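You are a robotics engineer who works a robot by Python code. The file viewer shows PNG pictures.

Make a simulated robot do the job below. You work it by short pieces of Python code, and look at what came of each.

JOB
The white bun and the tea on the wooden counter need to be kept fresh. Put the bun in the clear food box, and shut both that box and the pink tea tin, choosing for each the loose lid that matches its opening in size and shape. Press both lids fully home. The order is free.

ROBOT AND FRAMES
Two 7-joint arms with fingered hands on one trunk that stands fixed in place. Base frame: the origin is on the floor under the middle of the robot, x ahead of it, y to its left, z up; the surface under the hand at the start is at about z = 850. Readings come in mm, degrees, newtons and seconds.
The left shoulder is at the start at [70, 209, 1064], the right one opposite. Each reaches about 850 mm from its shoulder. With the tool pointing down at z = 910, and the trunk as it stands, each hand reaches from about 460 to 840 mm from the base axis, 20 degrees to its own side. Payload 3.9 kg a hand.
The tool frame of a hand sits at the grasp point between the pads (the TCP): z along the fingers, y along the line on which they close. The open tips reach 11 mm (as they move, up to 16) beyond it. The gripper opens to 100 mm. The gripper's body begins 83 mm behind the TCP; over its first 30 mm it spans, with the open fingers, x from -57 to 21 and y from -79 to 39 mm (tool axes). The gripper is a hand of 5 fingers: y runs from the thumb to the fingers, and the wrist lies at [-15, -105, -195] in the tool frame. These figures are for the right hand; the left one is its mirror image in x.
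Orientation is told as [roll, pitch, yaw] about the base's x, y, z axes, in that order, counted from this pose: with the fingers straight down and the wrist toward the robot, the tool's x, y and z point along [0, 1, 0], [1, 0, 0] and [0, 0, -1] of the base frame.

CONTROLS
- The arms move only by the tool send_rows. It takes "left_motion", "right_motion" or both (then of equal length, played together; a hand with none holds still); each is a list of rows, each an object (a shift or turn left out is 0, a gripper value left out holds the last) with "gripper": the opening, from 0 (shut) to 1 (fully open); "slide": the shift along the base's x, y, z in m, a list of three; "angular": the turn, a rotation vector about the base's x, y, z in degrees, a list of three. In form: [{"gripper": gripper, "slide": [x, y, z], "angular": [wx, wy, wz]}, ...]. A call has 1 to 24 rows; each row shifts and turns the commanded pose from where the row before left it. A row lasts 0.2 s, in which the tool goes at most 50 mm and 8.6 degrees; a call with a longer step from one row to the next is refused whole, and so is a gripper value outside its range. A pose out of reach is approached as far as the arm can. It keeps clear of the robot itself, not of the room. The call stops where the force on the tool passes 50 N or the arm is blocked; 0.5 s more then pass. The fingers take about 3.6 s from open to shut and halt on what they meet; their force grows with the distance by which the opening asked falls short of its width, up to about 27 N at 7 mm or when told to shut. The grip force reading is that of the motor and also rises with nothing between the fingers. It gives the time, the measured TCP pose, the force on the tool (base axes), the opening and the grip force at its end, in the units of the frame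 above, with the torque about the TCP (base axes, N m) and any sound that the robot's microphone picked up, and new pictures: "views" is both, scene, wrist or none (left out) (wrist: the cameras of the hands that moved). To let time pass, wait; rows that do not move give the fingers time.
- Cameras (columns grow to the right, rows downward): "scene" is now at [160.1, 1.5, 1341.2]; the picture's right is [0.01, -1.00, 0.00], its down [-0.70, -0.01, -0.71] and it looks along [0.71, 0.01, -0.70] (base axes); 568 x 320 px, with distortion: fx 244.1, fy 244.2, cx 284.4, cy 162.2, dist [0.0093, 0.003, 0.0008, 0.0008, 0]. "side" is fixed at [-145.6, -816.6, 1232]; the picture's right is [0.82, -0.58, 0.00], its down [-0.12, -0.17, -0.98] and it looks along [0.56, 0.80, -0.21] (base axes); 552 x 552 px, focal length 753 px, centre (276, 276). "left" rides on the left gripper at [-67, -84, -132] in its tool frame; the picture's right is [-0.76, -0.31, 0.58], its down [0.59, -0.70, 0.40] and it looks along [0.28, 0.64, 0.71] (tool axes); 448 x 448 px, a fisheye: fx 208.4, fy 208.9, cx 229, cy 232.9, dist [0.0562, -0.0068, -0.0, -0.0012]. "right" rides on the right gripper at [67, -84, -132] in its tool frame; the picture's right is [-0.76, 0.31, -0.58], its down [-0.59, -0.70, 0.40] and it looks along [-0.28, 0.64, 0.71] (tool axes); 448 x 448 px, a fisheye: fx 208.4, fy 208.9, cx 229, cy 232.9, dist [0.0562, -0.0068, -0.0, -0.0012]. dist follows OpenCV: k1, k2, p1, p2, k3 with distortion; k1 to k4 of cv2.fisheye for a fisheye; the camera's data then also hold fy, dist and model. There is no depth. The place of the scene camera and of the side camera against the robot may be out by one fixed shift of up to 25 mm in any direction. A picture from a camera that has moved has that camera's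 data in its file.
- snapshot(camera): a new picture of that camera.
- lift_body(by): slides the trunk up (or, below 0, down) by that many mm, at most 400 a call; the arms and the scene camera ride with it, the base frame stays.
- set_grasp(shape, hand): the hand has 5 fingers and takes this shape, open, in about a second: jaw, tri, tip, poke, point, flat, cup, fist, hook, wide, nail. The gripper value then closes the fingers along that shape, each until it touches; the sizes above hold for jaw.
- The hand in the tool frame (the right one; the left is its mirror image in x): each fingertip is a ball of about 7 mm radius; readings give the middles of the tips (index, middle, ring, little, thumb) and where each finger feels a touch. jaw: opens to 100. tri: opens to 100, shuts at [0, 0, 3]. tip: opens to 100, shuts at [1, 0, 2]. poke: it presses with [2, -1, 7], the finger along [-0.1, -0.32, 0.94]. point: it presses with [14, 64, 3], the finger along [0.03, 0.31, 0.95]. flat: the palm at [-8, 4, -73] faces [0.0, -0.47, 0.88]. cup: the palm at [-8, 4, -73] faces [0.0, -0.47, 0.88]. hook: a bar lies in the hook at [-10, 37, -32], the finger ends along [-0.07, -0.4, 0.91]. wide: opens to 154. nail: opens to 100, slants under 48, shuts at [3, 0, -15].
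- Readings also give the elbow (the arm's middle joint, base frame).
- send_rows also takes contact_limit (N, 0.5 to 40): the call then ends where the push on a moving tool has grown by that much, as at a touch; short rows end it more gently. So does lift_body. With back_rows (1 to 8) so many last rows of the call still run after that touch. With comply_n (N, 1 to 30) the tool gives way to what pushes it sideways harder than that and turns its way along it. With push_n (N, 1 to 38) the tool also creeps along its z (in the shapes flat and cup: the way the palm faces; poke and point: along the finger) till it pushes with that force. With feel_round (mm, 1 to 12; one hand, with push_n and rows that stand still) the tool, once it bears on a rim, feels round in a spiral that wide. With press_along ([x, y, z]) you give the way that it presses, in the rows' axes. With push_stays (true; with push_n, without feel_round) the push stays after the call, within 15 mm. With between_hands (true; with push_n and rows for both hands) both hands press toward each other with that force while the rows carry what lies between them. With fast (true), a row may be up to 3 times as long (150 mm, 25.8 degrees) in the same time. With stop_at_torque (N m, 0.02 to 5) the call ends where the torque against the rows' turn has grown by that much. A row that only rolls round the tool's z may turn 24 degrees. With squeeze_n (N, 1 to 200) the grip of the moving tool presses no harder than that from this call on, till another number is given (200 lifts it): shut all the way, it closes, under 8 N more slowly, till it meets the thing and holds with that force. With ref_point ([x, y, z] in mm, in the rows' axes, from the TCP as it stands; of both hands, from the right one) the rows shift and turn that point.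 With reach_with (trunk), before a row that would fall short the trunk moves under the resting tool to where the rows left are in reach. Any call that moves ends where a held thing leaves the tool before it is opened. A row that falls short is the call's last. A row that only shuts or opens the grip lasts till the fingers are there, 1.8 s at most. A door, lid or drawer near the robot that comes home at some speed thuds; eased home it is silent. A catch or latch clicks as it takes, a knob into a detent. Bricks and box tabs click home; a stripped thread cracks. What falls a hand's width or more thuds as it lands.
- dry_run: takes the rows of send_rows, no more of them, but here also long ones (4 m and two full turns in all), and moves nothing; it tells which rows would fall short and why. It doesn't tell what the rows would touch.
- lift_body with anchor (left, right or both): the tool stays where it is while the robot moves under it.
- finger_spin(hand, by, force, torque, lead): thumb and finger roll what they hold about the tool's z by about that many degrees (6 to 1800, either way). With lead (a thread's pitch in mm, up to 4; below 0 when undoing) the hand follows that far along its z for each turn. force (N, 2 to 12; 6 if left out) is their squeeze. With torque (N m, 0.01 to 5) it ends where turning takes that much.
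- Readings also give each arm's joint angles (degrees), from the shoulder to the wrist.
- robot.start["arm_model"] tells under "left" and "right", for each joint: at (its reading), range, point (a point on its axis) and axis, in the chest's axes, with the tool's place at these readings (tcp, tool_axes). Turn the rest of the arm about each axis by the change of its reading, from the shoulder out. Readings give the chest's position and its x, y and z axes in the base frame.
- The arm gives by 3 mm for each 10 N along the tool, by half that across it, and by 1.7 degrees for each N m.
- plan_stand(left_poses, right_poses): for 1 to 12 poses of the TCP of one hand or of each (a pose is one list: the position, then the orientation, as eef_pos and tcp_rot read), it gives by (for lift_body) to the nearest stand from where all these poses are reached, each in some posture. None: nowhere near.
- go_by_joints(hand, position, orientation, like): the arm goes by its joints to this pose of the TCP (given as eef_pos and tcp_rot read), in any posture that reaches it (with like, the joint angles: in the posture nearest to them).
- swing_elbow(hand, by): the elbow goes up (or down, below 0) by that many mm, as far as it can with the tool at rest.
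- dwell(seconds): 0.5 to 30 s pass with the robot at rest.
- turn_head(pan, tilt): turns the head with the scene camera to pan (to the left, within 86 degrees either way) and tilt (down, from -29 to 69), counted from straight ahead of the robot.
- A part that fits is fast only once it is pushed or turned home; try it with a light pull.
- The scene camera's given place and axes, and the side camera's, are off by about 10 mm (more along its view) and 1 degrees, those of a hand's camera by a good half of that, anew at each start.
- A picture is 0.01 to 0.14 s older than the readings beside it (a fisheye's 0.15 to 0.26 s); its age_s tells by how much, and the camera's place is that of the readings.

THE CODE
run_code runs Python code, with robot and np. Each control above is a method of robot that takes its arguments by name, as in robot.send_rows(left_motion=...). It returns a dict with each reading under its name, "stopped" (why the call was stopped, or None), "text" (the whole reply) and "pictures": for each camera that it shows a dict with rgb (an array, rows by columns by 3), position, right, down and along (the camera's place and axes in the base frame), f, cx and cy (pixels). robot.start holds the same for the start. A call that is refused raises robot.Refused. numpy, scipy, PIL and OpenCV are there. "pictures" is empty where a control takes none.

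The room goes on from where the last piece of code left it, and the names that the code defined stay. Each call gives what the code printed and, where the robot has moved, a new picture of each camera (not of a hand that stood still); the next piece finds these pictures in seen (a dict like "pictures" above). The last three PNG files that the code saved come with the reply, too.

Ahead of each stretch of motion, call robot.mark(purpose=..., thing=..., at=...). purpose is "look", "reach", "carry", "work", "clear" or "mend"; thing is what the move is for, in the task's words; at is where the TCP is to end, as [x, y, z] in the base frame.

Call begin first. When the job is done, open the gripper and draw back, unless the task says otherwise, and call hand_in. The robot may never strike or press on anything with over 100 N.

Request:
begin()

```text
The code runs in /workdir/runs/start0.
time: 0.0
left_eef_pos: [434.7, 355.9, 1118.7]
left_tcp_rot: [0.0, 0.0, 11.2]
left_contact_force: [-0.2, 0.3, 0.3]
left_ft_torque: [0.0, 0.02, 0.02]
left_grip_width: 99.8
left_grip_force: 0.1
left_shape: jaw
left_fingertips: [[-6.1, 54.8, -0.1], [10.9, 56.5, 4.0], [28.1, 57.6, 0.0], [43.2, 53.7, -21.1], [-0.8, -58.7, 2.6]]
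left_joint angles: [160.0, 84.8, 62.9, 115.2, -49.1, -120.9, 79.7]
left_elbow: [101.4, 492.6, 1105.9]
right_eef_pos: [575.8, -166.0, 1123.0]
right_tcp_rot: [0.0, 0.0, 11.1]
right_contact_force: [0.1, 0.2, -0.2]
right_ft_torque: [0.02, 0.0, 0.01]
right_grip_width: 99.7
right_grip_force: 0.1
right_shape: jaw
right_fingertips: [[5.5, 55.4, 0.7], [-10.6, 56.6, 4.7], [-28.3, 56.5, -0.7], [-43.5, 53.2, -21.5], [-0.4, -57.9, 3.0]]
right_joint angles: [169.6, 17.0, 16.1, 92.0, -9.2, -53.5, 20.9]
right_elbow: [149.9, -285.7, 1330.7]
trunk travel left (down, up): [-705.0, 135.0]
chest position: [-0.6, 0.4, 1063.5]
chest axes: [[1.0, 0.0, 0.0], [0.0, 1.0, 0.0], [0.0, 0.0, 1.0]]
head pan, tilt: [0.8, 44.6]
at 0 s; pictures: scene, right, left, side
```

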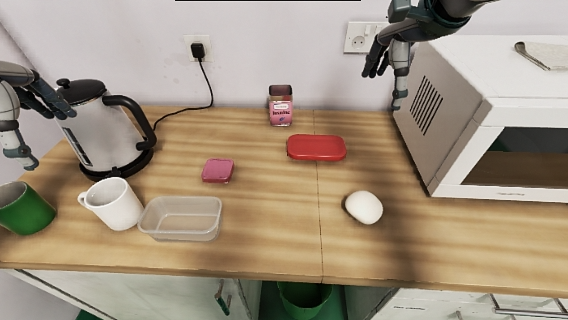

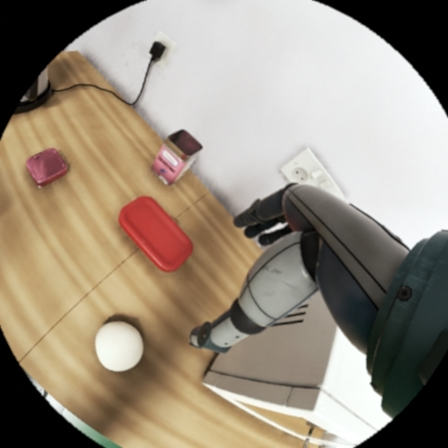

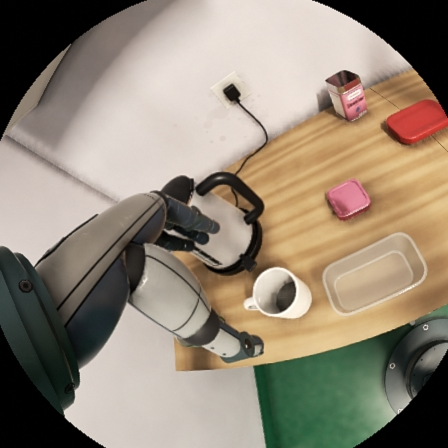

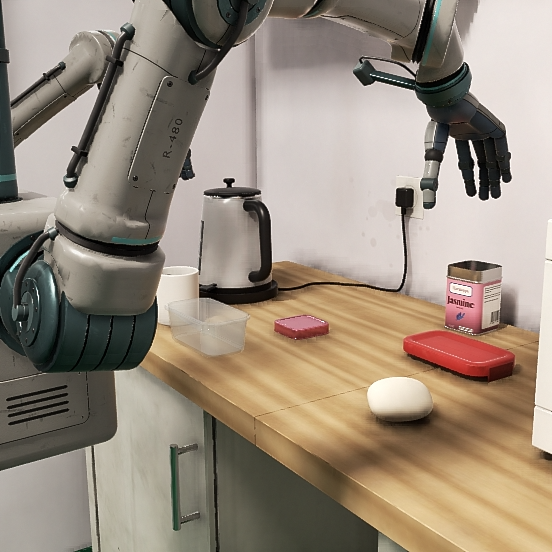

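```python
import cv2, json
from PIL import Image
S=robot.start
print(S.keys())
for k,p in S['pictures'].items():
    print(k,{a:(b if a!='rgb' else b.shape) for a,b in p.items()})
print(S['arm_model'])
def crop(p,box,scale,name):
    im=p['rgb'] if isinstance(p,dict) else p
    x0,y0,x1,y1=box
    c=cv2.resize(np.ascontiguousarray(im[y0:y1,x0:x1]),None,fx=scale,fy=scale,interpolation=cv2.INTER_CUBIC)
    Image.fromarray(c).save(name)
P0=S['pictures']
crop(P0['scene'],(120,70,400,260),4,'a.png')
crop(P0['side'],(150,240,550,440),3,'b.png')
```

```text
dict_keys(['stopped', 'text', 'time', 'left_eef_pos', 'left_tcp_rot', 'left_contact_force', 'left_ft_torque', 'left_grip_width', 'left_grip_force', 'left_shape', 'left_fingertips', 'left_joint angles', 'left_elbow', 'right_eef_pos', 'right_tcp_rot', 'right_contact_force', 'right_ft_torque', 'right_grip_width', 'right_grip_force', 'right_shape', 'right_fingertips', 'right_joint angles', 'right_elbow', 'trunk travel left (down, up)', 'chest position', 'chest axes', 'head pan, tilt', 'pictures', 'arm_model'])
scene {'position': array([ 160.1,    1.5, 1341.2]), 'right': array([ 0.0135, -0.9999,  0.    ]), 'down': array([-0.7026, -0.0095, -0.7115]), 'along': array([ 0.7115,  0.0096, -0.7026]), 'f': 244.1, 'cx': 284.4, 'cy': 162.2, 'fy': 244.2, 'dist': array([0.0093, 0.003 , 0.0008, 0.0008, 0.    ]), 'model': 'radial', 'age_s': 0.029, 'rgb': (320, 568, 3)}
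right {'position': array([ 481.1, -116.2, 1251.9]), 'right': array([ 0.4478, -0.6832,  0.5768]), 'down': array([-0.575 , -0.714 , -0.3993]), 'along': array([ 0.6847, -0.1529, -0.7127]), 'f': 208.4, 'cx': 229.0, 'cy': 232.9, 'fy': 208.9, 'dist': array([ 0.0562, -0.0068, -0.    , -0.0012]), 'model': 'fisheye', 'age_s': 0.19, 'rgb': (448, 448, 3)}
left {'position': array([ 364.2,  275.8, 1249.9]), 'right': array([-0.1538, -0.8012, -0.5783]), 'down': array([-0.8032,  0.4422, -0.3991]), 'along': array([ 0.5754,  0.4031, -0.7115]), 'f': 208.4, 'cx': 229.0, 'cy': 232.9, 'fy': 208.9, 'dist': array([ 0.0562, -0.0068, -0.    , -0.0012]), 'model': 'fisheye', 'age_s': 0.24, 'rgb': (448, 448, 3)}
side {'position': array([-145.6, -816.6, 1232. ]), 'right': array([ 0.8171, -0.5766,  0.    ]), 'down': array([-0.1214, -0.172 , -0.9776]), 'along': array([ 0.5636,  0.7987, -0.2105]), 'f': 752.7, 'cx': 276.0, 'cy': 276.0, 'age_s': 0.024, 'rgb': (552, 552, 3)}
{'left': {'at': [160.01, 84.77, 62.88, 115.24, -49.11, -120.92, 79.73], 'range': [[-66.0, 170.0], [-23.0, 147.0], [-147.0, 147.0], [2.0, 144.0], [-164.0, 164.0], [-164.0, 164.0], [-172.0, 172.0]], 'point': [[70.0, 139.5, 0.0], [70.0, 208.7, 0.0], [72.7, 294.8, 7.4], [100.7, 493.3, 44.8], [180.6, 465.3, 117.7], [329.1, 351.2, 249.7], [361.6, 357.6, 205.8]], 'axis': [[0.0, -1.0, 0.0], [-0.9398, 0.0, 0.3418], [-0.0312, -0.9958, -0.0857], [0.6813, 0.0416, -0.7309], [-0.6483, 0.498, -0.5759], [-0.933, -0.3415, -0.1135], [-0.5906, -0.1166, 0.7985]], 'slides': [False, False, False, False, False, False, False], 'tcp': [435.3, 356.8, 54.7], 'tool_axes': [[-0.1935, 0.9811, 0.0001], [0.9811, 0.1935, 0.0002], [0.0002, 0.0001, -1.0]]}, 'right': {'at': [169.6, 16.99, 16.11, 91.96, -9.15, -53.53, 20.92], 'range': [[-66.0, 170.0], [-23.0, 147.0], [-147.0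, 147.0], [2.0, 144.0], [-164.0, 164.0], [-164.0, 164.0], [-172.0, 172.0]], 'point': [[70.0, -139.5, 0.0], [70.0, -208.7, 0.0], [84.9, -234.0, 81.3], [148.2, -285.1, 268.2], [257.1, -263.8, 282.5], [475.4, -200.8, 253.7], [507.9, -194.3, 209.8]], 'axis': [[0.0, -1.0, 0.0], [0.9836, 0.0, -0.1805], [0.1727, -0.2922, 0.9406], [-0.2223, 0.9188, 0.3263], [0.9531, 0.2752, -0.1258], [0.695, -0.6868, -0.2128], [0.5909, 0.1171, -0.7982]], 'slides': [False, False, False, False, False, False, False], 'tcp': [575.8, -165.6, 58.8], 'tool_axes': [[-0.1946, 0.9809, -0.0002], [0.9809, 0.1946, 0.0007], [0.0008, 0.0, -1.0]]}}
at 0 s; pictures: a.png, b.png
```

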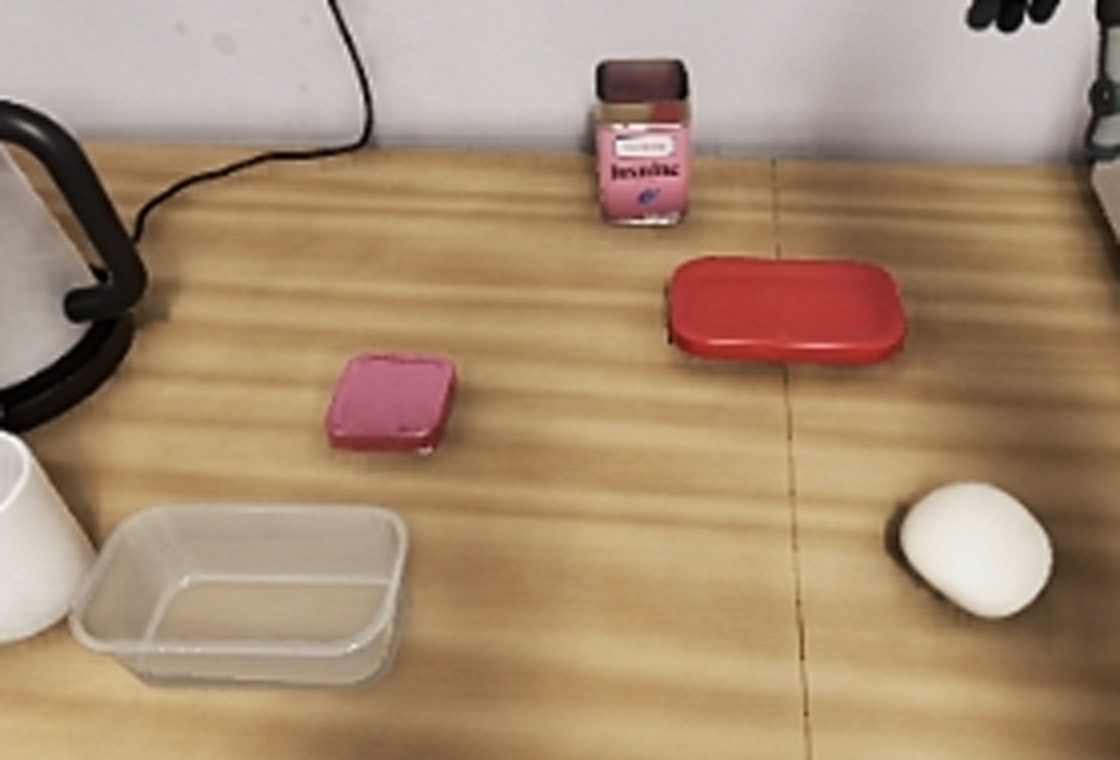

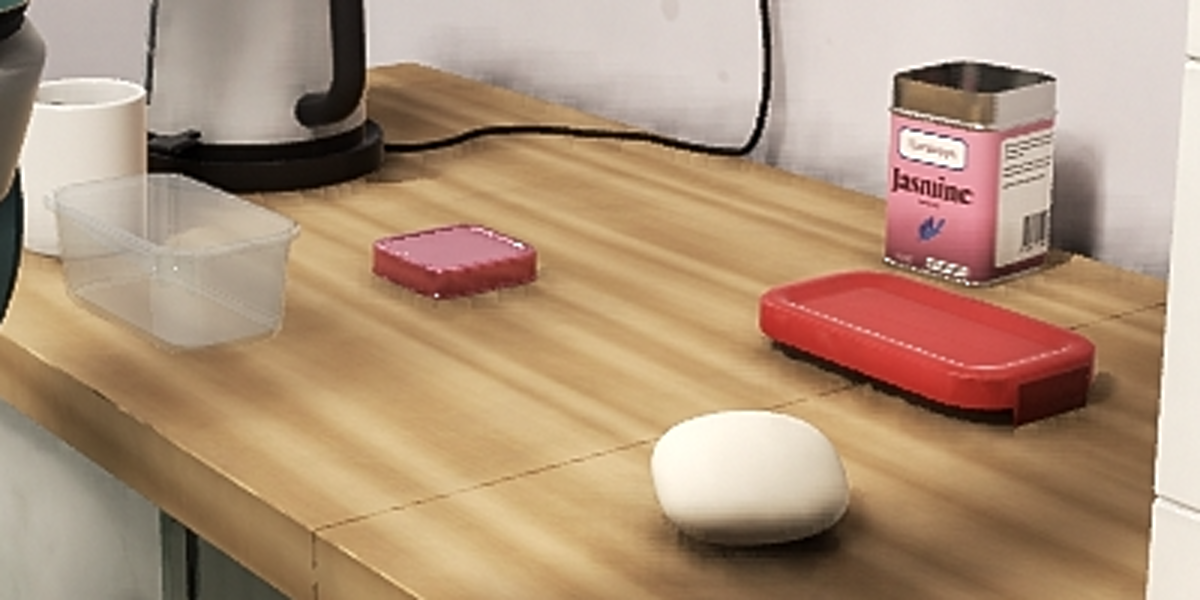

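```python
def cam_R(p): return np.array([p['right'],p['down'],p['along']],float)
def project(p,X):
    X=np.atleast_2d(np.array(X,float)); c=(X-p['position'])@cam_R(p).T
    fx=p['f']; fy=p.get('fy',fx); m=p.get('model')
    if m=='fisheye':
        r=np.hypot(c[:,0],c[:,1]); th=np.arctan2(r,c[:,2]); k=p['dist']
        td=th*(1+k[0]*th**2+k[1]*th**4+k[2]*th**6+k[3]*th**8)
        x=c[:,0]/np.maximum(r,1e-9)*td; y=c[:,1]/np.maximum(r,1e-9)*td
    else:
        x=c[:,0]/c[:,2]; y=c[:,1]/c[:,2]
        if m=='radial':
            k1,k2,p1,p2,k3=p['dist']; r2=x*x+y*y; d=1+k1*r2+k2*r2**2+k3*r2**3
            x,y=x*d+2*p1*x*y+p2*(r2+2*x*x), y*d+p1*(r2+2*y*y)+2*p2*x*y
    return np.stack([fx*x+p['cx'],fy*y+p['cy']],1)
def ray(p,uv):
    fx=p['f']; fy=p.get('fy',fx); m=p.get('model')
    x=(uv[0]-p['cx'])/fx; y=(uv[1]-p['cy'])/fy
    if m=='fisheye':
        td=np.hypot(x,y); th=td; k=p['dist']
        for i in range(30): th=td/(1+k[0]*th**2+k[1]*th**4+k[2]*th**6+k[3]*th**8)
        d=np.array([x/td*np.sin(th),y/td*np.sin(th),np.cos(th)])
    else:
        if m=='radial':
            K=np.array([[fx,0,p['cx']],[0,fy,p['cy']],[0,0,1]])
            x,y=cv2.undistortPoints(np.array([[uv]],float),K,np.array(p['dist']))[0,0]
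        d=np.array([x,y,1.])
    d=cam_R(p).T@d
    return d/np.linalg.norm(d)
def onz(p,uv,z):
    d=ray(p,uv); o=p['position']; return o+d*(z-o[2])/d[2]
def tri(*obs):
    A=np.zeros((3,3)); b=np.zeros(3)
    for p,uv in obs:
        d=ray(p,uv); M=np.eye(3)-np.outer(d,d); A+=M; b+=M@p['position']
    X=np.linalg.solve(A,b)
    return X.round(1),[ (project(p,X)[0]-uv).round(1) for p,uv in obs]
def avg(cam,n=8):
    ps=[robot.snapshot(camera=cam)['pictures'][cam] for i in range(n)]
    p=dict(ps[-1]); p['rgb']=np.mean([q['rgb'].astype(float) for q in ps],0).round().astype(np.uint8); return p
def gcrop(p,box,scale,name,step=10,pts=None,lines=None,gamma=1):
    im=p['rgb'] if isinstance(p,dict) else p
    x0,y0,x1,y1=box
    c=cv2.resize(np.ascontiguousarray(im[y0:y1,x0:x1]),None,fx=scale,fy=scale,interpolation=cv2.INTER_CUBIC)
    if gamma!=1: c=(255*(c/255.)**gamma).astype(np.uint8)
    T=lambda u,v:((u-x0+.5)*scale-.5,(v-y0+.5)*scale-.5)
    if step:
        for u in range((x0//step+1)*step,x1,step):
            a=int(round(T(u,0)[0])); cv2.line(c,(a,0),(a,8),(0,0,255),1); cv2.putText(c,str(u),(a-12,20),0,0.38,(0,0,255),1)
        for v in range((y0//step+1)*step,y1,step):
            a=int(round(T(0,v)[1])); cv2.line(c,(0,a),(8,a),(0,0,255),1); cv2.putText(c,str(v),(10,a+4),0,0.38,(0,0,255),1)
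        for u in range((x0//step+1)*step,x1,step):
            for v in range((y0//step+1)*step,y1,step):
                a,b=T(u,v); cv2.circle(c,(int(round(a)),int(round(b))),1,(0,0,255),-1)
    cols=[(0,255,0),(0,255,255),(255,255,0),(255,0,255),(255,128,0),(255,255,255)]
    if lines is not None:
        for i,L in enumerate(lines):
            q=project(p,L); q=np.array([T(*a) for a in q])
            cv2.polylines(c,[(q*16).round().astype(np.int32)],False,cols[i%6],1,cv2.LINE_AA,4)
    if pts is not None:
        for a in project(p,pts):
            a=T(*a); cv2.circle(c,(int(round(a[0])),int(round(a[1]))),3,(0,255,0),1)
    Image.fromarray(c).save(name)
r=robot.snapshot(camera='scene'); print(r.keys(), r.get('text'))
A={c:avg(c) for c in ['scene','side','left','right']}
gcrop(A['left'],(300,55,448,325),4,'a.png',20)
gcrop(A['right'],(10,110,230,390),4,'b.png',20)
gcrop(A['scene'],(125,145,255,250),9,'c.png',10)
```

```text
dict_keys(['stopped', 'text', 'taken', 'pictures']) taken
at 0 s; pictures: a.png, b.png, c.png
```

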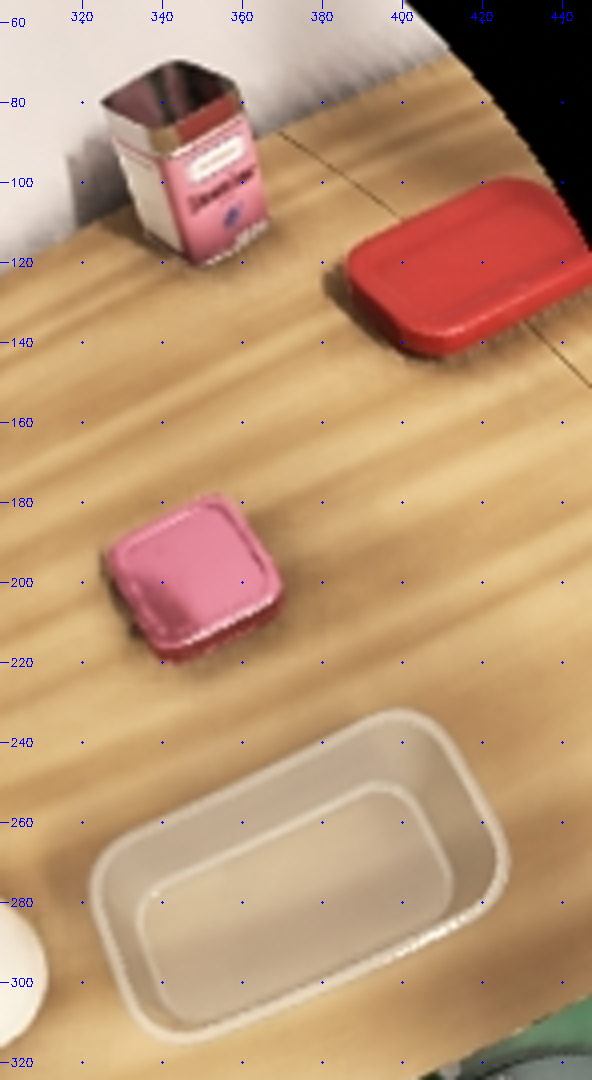

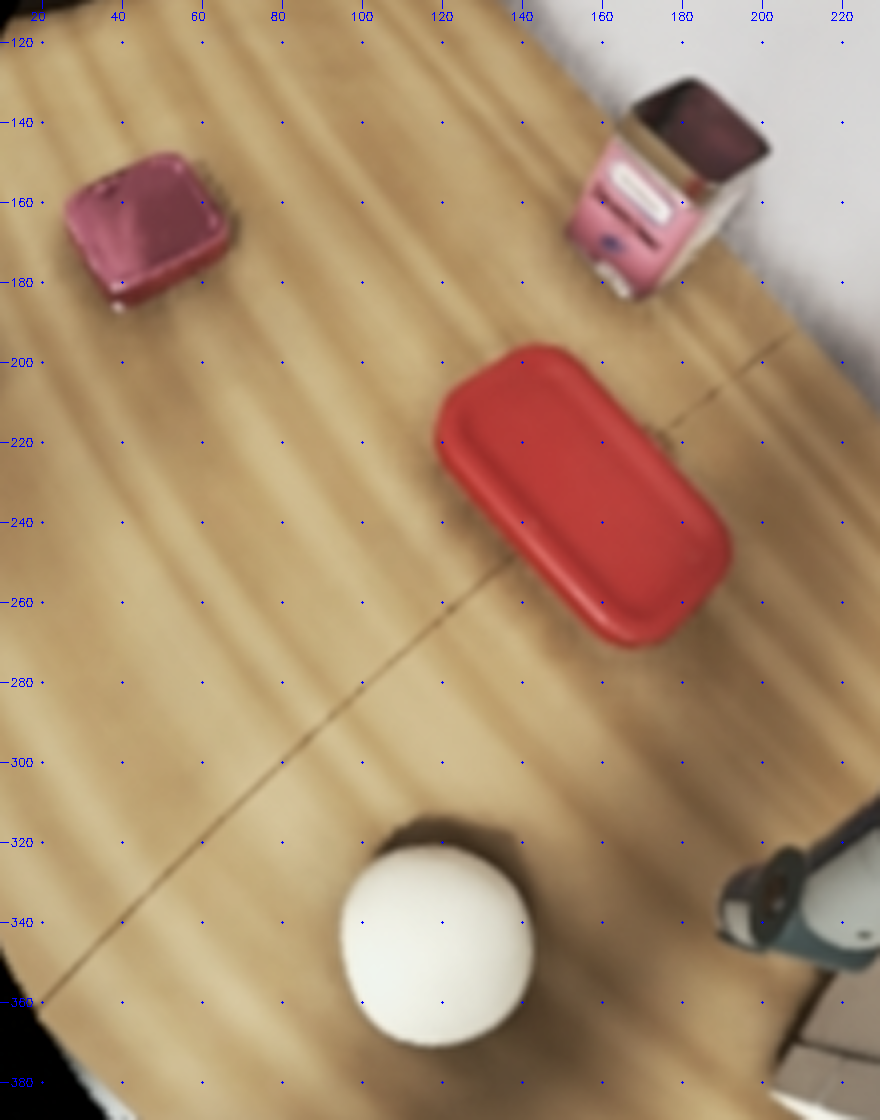

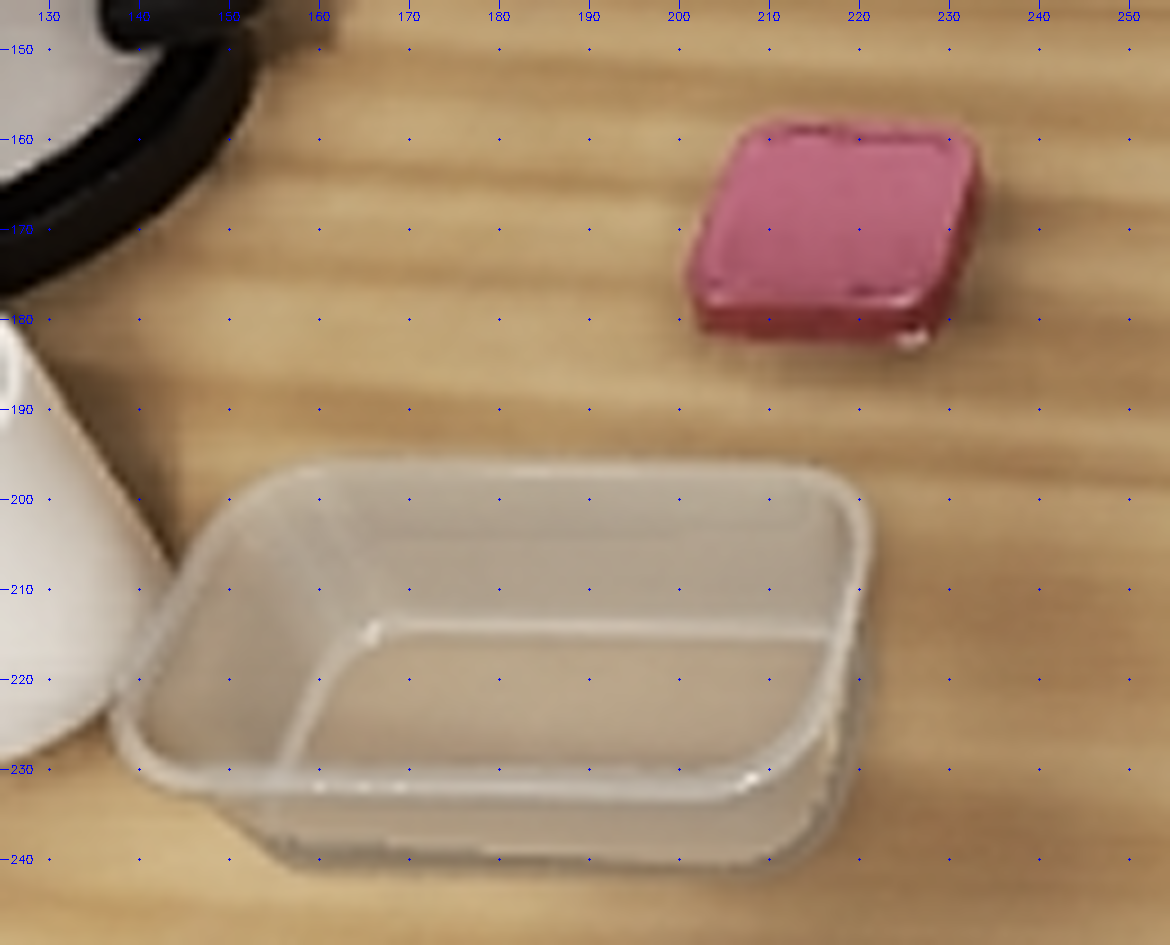

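```python
gcrop(A['scene'],(255,75,395,235),7,'a.png',10)
gcrop(A['side'],(355,245,530,435),6,'b.png',10)
gcrop(A['side'],(150,255,345,375),6,'c.png',10)
```

```text
at 0 s; pictures: a.png, b.png, c.png
```

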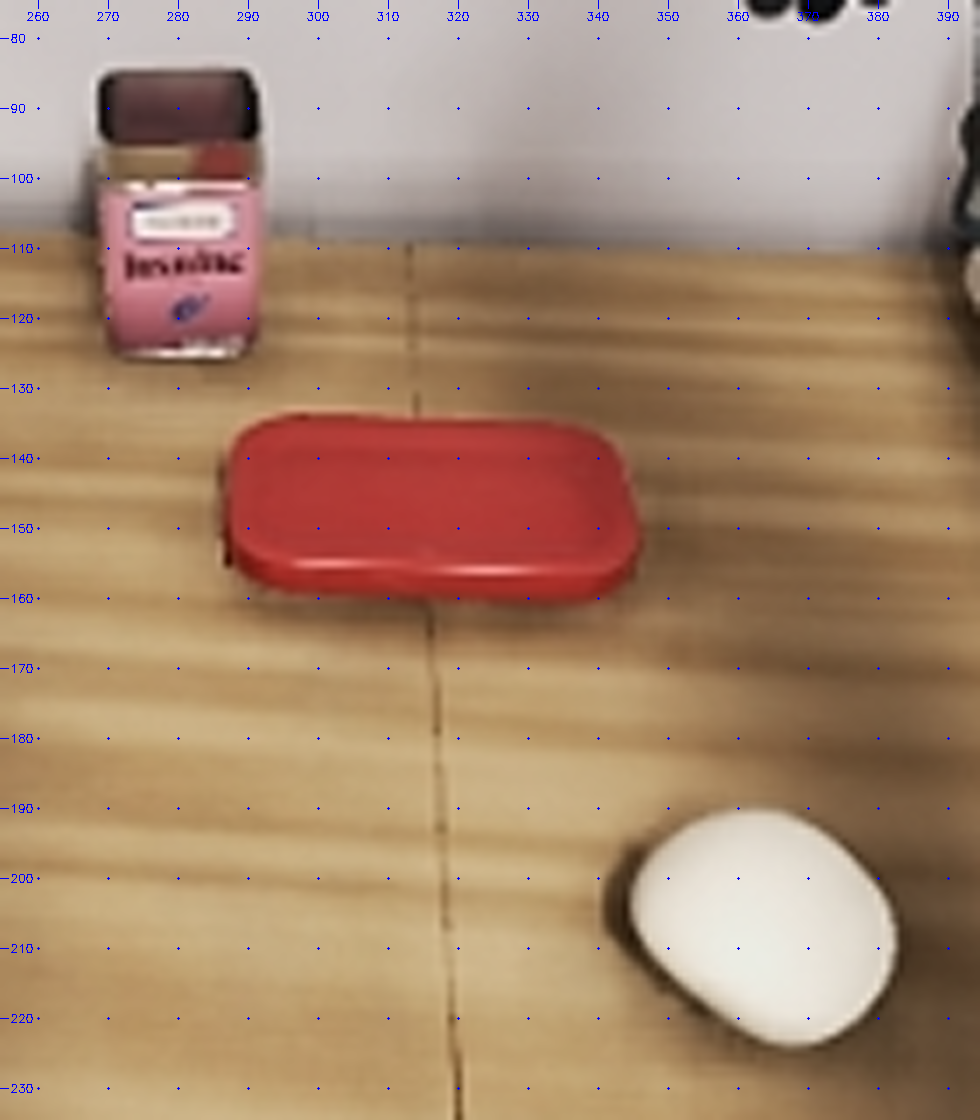

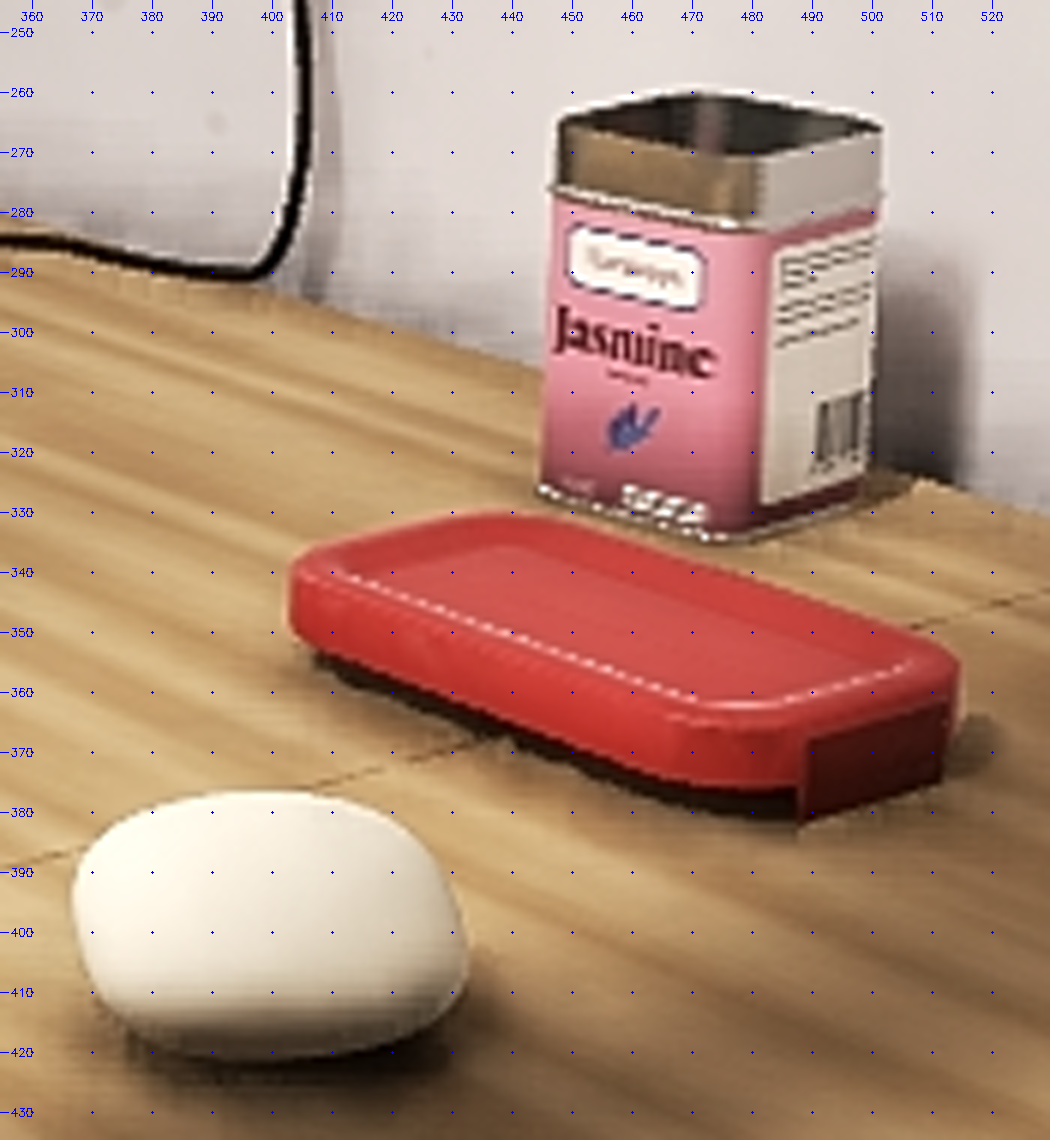

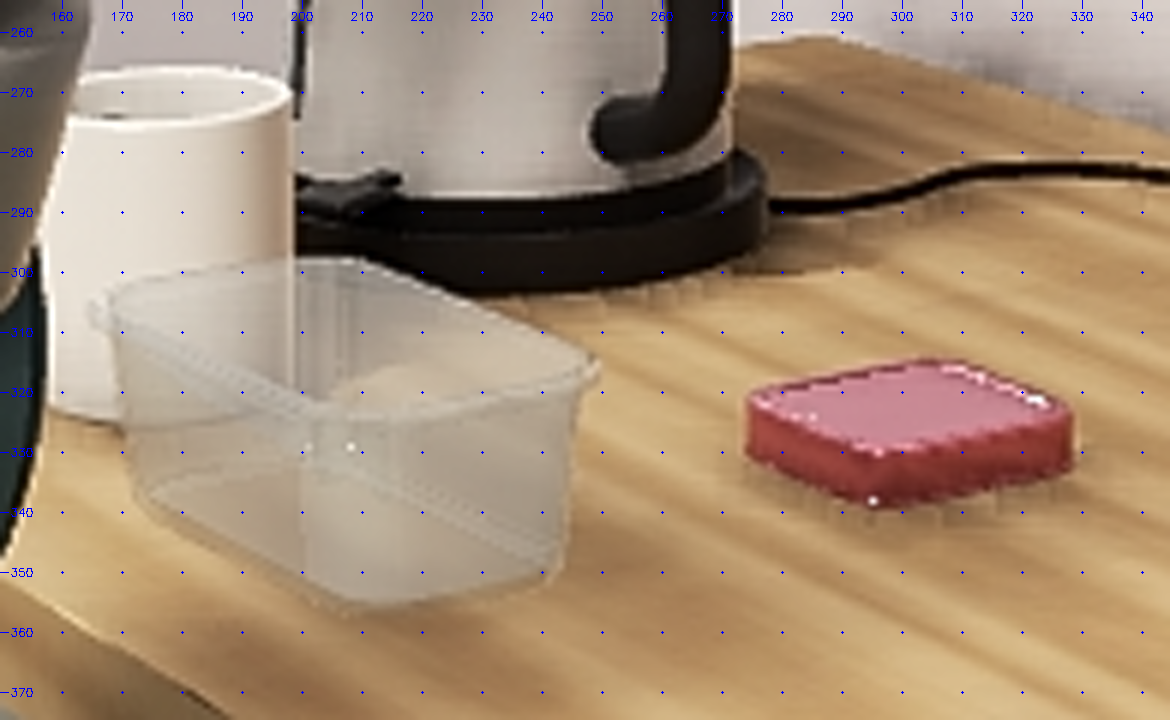

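```python
pts={
'pink':dict(scene=(217.6,168.1),left=(348,197),right=(46,164.5),side=(301.5,322)),
'tinop':dict(scene=(280,89.8),left=(343,77.5),right=(184.5,142.5),side=(475,265.5)),
'leaf':dict(scene=(281.3,118.7),left=(357.3,108.8),right=(162,170.3),side=(459.5,316)),
'label':dict(scene=(280.5,106),left=(353.3,93.7),right=(169.3,157.6),side=(460.5,289.2)),
'red':dict(scene=(316.3,144.8),right=(156,231.5),side=(457.5,346)),
'bun':dict(scene=(363.7,207),right=(119,346),side=(399.5,399)),
'seamb':dict(scene=(313,109.3),left=(369,87.5),right=(208.5,193)),
'box':dict(scene=(181.5,213.5),left=(375.5,273.5),side=(206,311)),
}
for k,v in pts.items():
    print(k,tri(*[(A[c],np.array(uv)) for c,uv in v.items()]))
    if 'left' in v and 'right' in v: print('   LR',tri(*[(A[c],np.array(v[c])) for c in ['left','right']]))
gcrop(A['scene'],(0,0,568,320),2.5,'a.png',20)
gcrop(A['left'],(140,50,448,400),3.5,'b.png',20)
gcrop(A['right'],(0,20,360,448),3,'c.png',20)
```

```text
pink (array([612.9, 192.9, 869. ]), [array([-2.2,  0.1]), array([ 2.4, -5.4]), array([ 0.5, -2. ]), array([-3.8,  5.2])])
   LR (array([614.4, 200.7, 853.3]), [array([-0.1, -0.1]), array([-0.1,  0.2])])
tinop (array([860.5,  28. , 966.1]), [array([-1.1,  0.1]), array([ 0.4, -2.9]), array([ 3.2, -1.2]), array([-4.6,  6.2])])
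   LR (array([858.8,  32.3, 959.3]), [array([0.2, 0.2]), array([ 0.2, -0.3])])
leaf (array([826.9,  26.9, 882. ]), [array([-1.9, -0. ]), array([ 1.2, -3.4]), array([ 2.5, -0.8]), array([-4.4,  5.9])])
   LR (array([828.3,  32.2, 872.3]), [array([0.1, 0.1]), array([ 0.1, -0.1])])
label (array([827.6,  27.7, 929.3]), [array([-1.6, -0.1]), array([ 1.1, -3. ]), array([ 2.7, -1.2]), array([-4.1,  5.9])])
   LR (array([828.3,  32.3, 921.1]), [array([0.3, 0.3]), array([ 0.2, -0.3])])
red (array([696.1, -82.4, 886.8]), [array([-0.1, -0.9]), array([4. , 0.4]), array([-5.9,  2.4])])
bun (array([ 490.9, -173. ,  878.9]), [array([-0.9, -1.8]), array([3.2, 1.4]), array([-5.1,  1.9])])
seamb (array([929.8, -86.9, 845.5]), [array([-1.6,  1.8]), array([ 0.8, -0.9]), array([ 1.9, -0.7])])
   LR (array([929. , -84. , 841.8]), [array([0.5, 0.5]), array([ 0.4, -0.6])])
box (array([441.7, 225. , 912. ]), [array([-3.6, -0.1]), array([ 2.9, -7.1]), array([-3.8,  3.2])])
at 0 s; pictures: a.png, b.png, c.png
```

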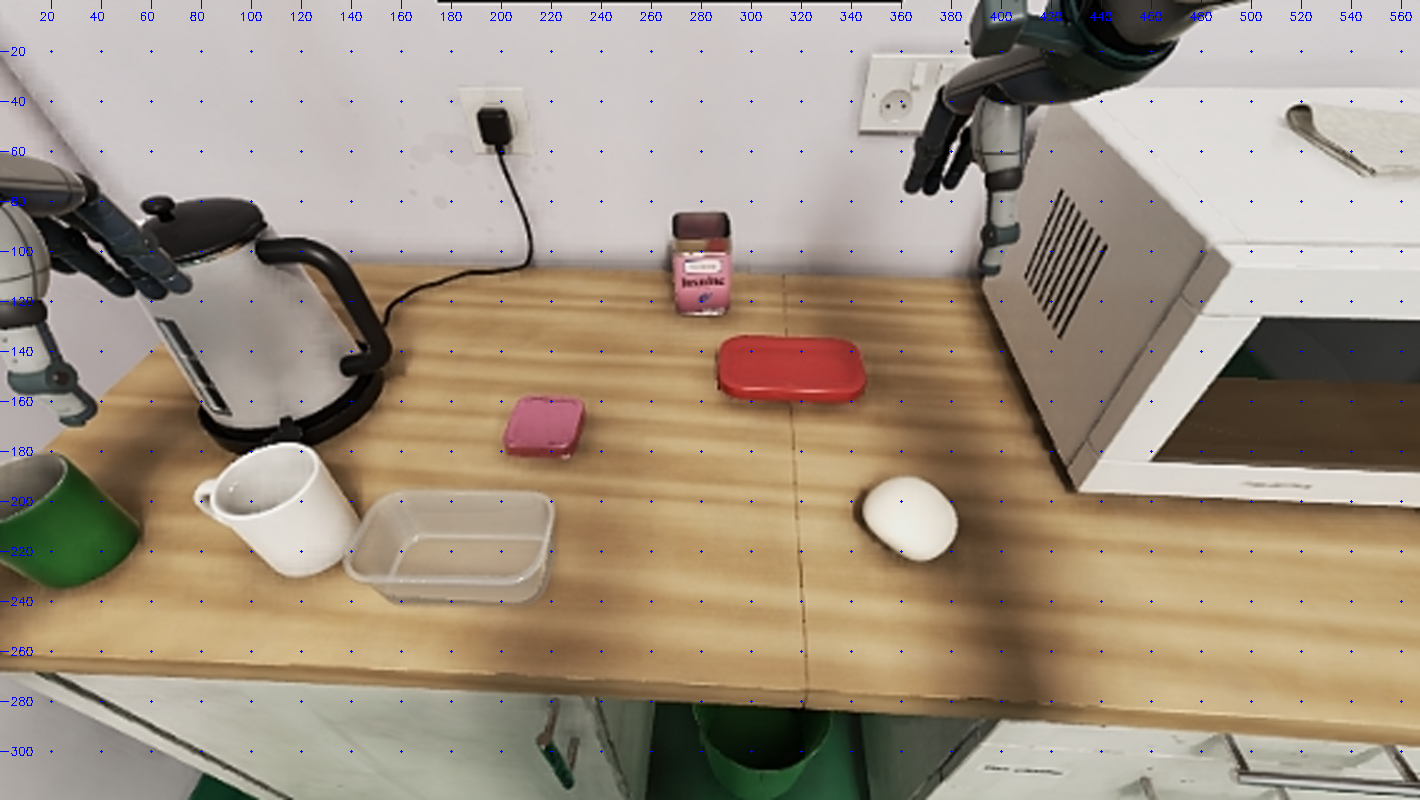

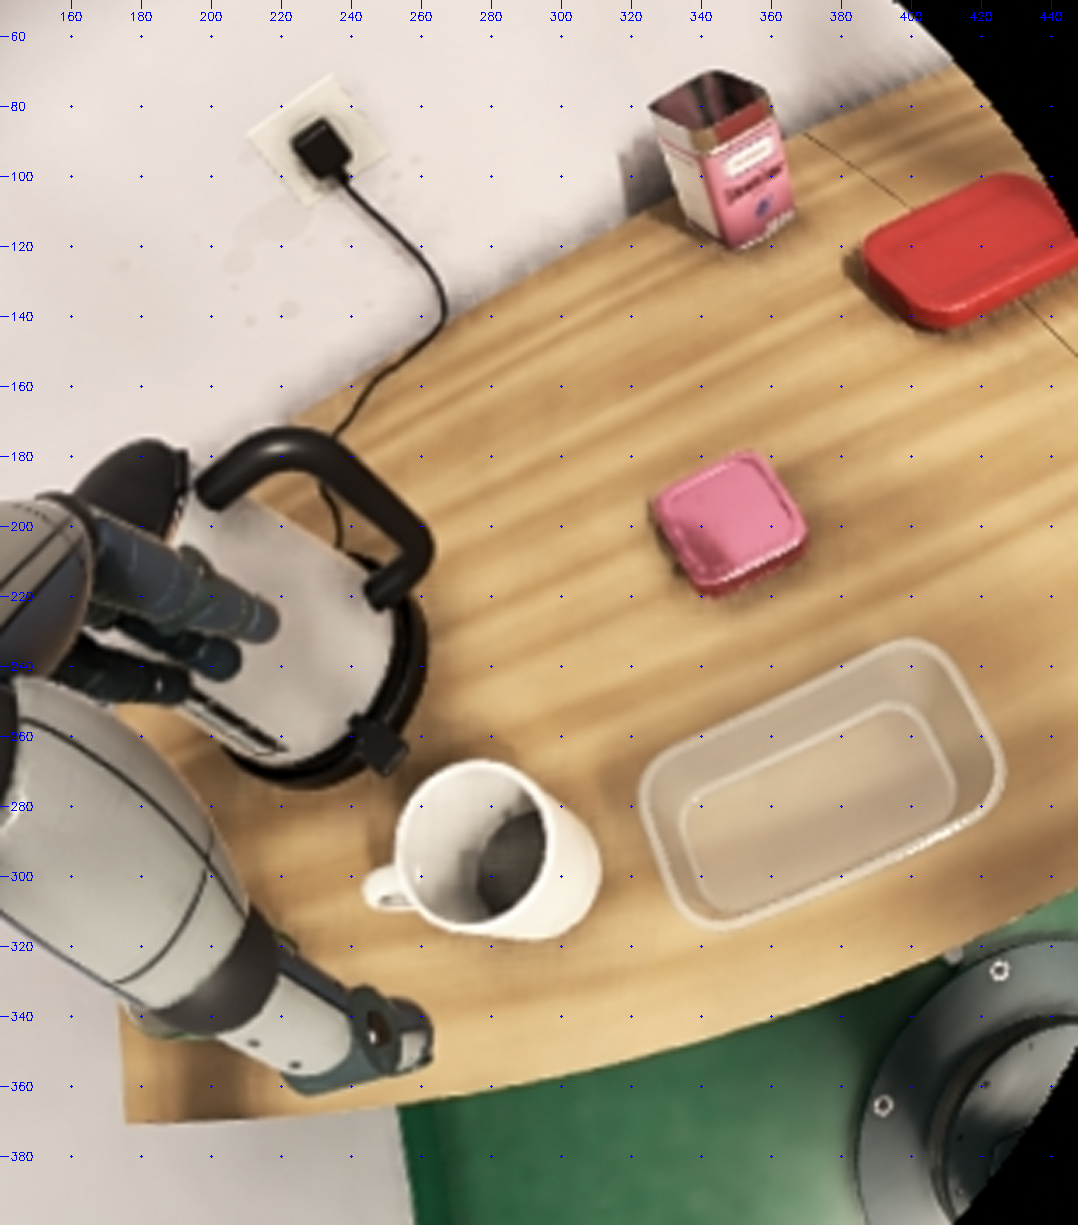

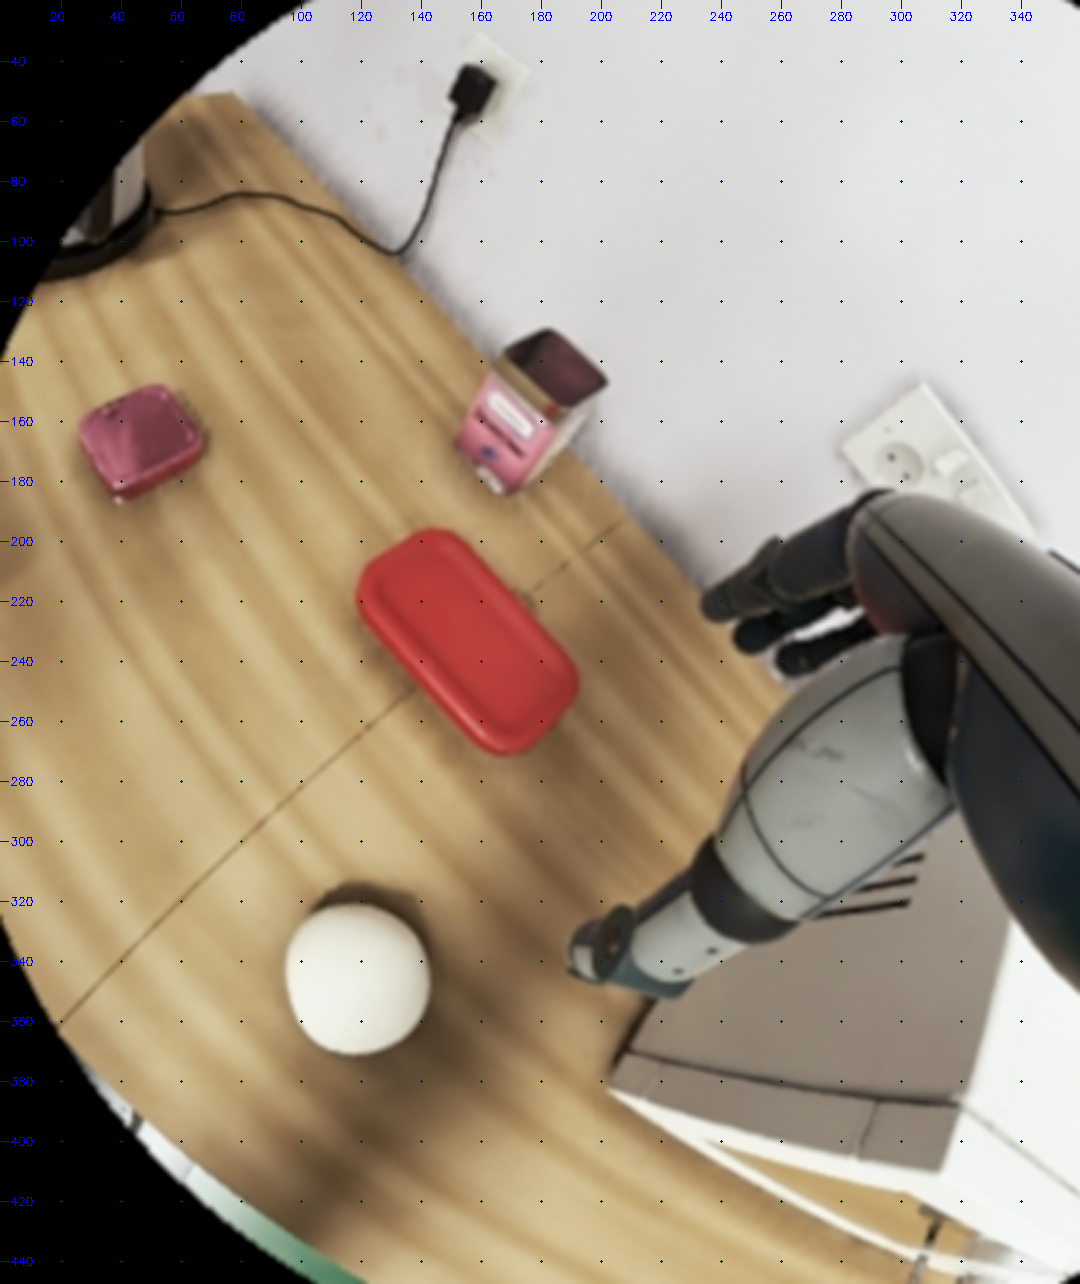

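```python
from scipy.spatial.transform import Rotation as Rot
R0=np.array([[0,1,0],[1,0,0],[0,0,-1]],float).T
def toolR(rpy): return Rot.from_euler('xyz',rpy,degrees=True).as_matrix()@R0
def rpy_of(R): return Rot.from_matrix(R@R0.T).as_euler('xyz',degrees=True)
def tips(r,h): return np.array(r[h+'_eef_pos'])+np.array(r[h+'_fingertips'])@toolR(r[h+'_tcp_rot']).T
TL=tips(S,'left'); TR=tips(S,'right')
def multi(items,name,cols=3):
    ims=[]
    for it in items:
        gcrop(*it[:3],'_t.png',**it[3]); ims.append(np.array(Image.open('_t.png')))
    h=max(i.shape[0] for i in ims); w=max(i.shape[1] for i in ims)
    rows=(len(ims)+cols-1)//cols
    out=np.zeros((rows*h,min(cols,len(ims))*w,3),np.uint8)
    for k,i in enumerate(ims): out[k//cols*h:k//cols*h+i.shape[0],k%cols*w:k%cols*w+i.shape[1]]=i
    import os; os.remove('_t.png')
    Image.fromarray(out).save(name)
multi([(A['scene'],(350,50,420,120),8,dict(pts=TR)),(A['scene'],(10,100,85,175),8,dict(pts=TL)),(A['side'],(410,150,520,220),5,dict(pts=TR)),(A['side'],(165,145,215,195),8,dict(pts=TL))],'a.png',2)
multi([(A['right'],(180,200,290,360),5,dict(pts=TR)),(A['left'],(170,205,280,365),5,dict(pts=TL))],'b.png',2)
for c in A: print(c,project(A[c],TR).round(1).tolist(),project(A[c],TL).round(1).tolist())
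```

```text
scene [[363.9, 75.5], [370.7, 76.4], [379.8, 73.1], [390.9, 62.8], [394.5, 106.5]] [[63.2, 114.4], [53.4, 117.1], [39.8, 115.6], [16.9, 106.2], [19.1, 165.8]]
side [[464.6, 199.0], [475.9, 202.9], [488.5, 199.9], [499.2, 184.6], [420.7, 208.8]] [[185.1, 179.8], [179.7, 181.5], [174.0, 178.7], [166.6, 166.5], [129.9, 185.5]]
left [[461.2, 15.1], [463.4, 15.7], [465.6, 11.9], [467.1, 1.9], [517.2, 42.7]] [[217.1, 221.5], [206.7, 232.4], [191.8, 240.0], [167.0, 243.7], [259.8, 340.5]]
right [[244.2, 223.2], [253.9, 233.9], [269.9, 242.2], [295.0, 245.7], [203.6, 343.4]] [[-40.8, 34.7], [-41.8, 34.8], [-42.5, 31.1], [-43.8, 20.9], [-92.6, 75.4]]
at 0 s; pictures: a.png, b.png
```

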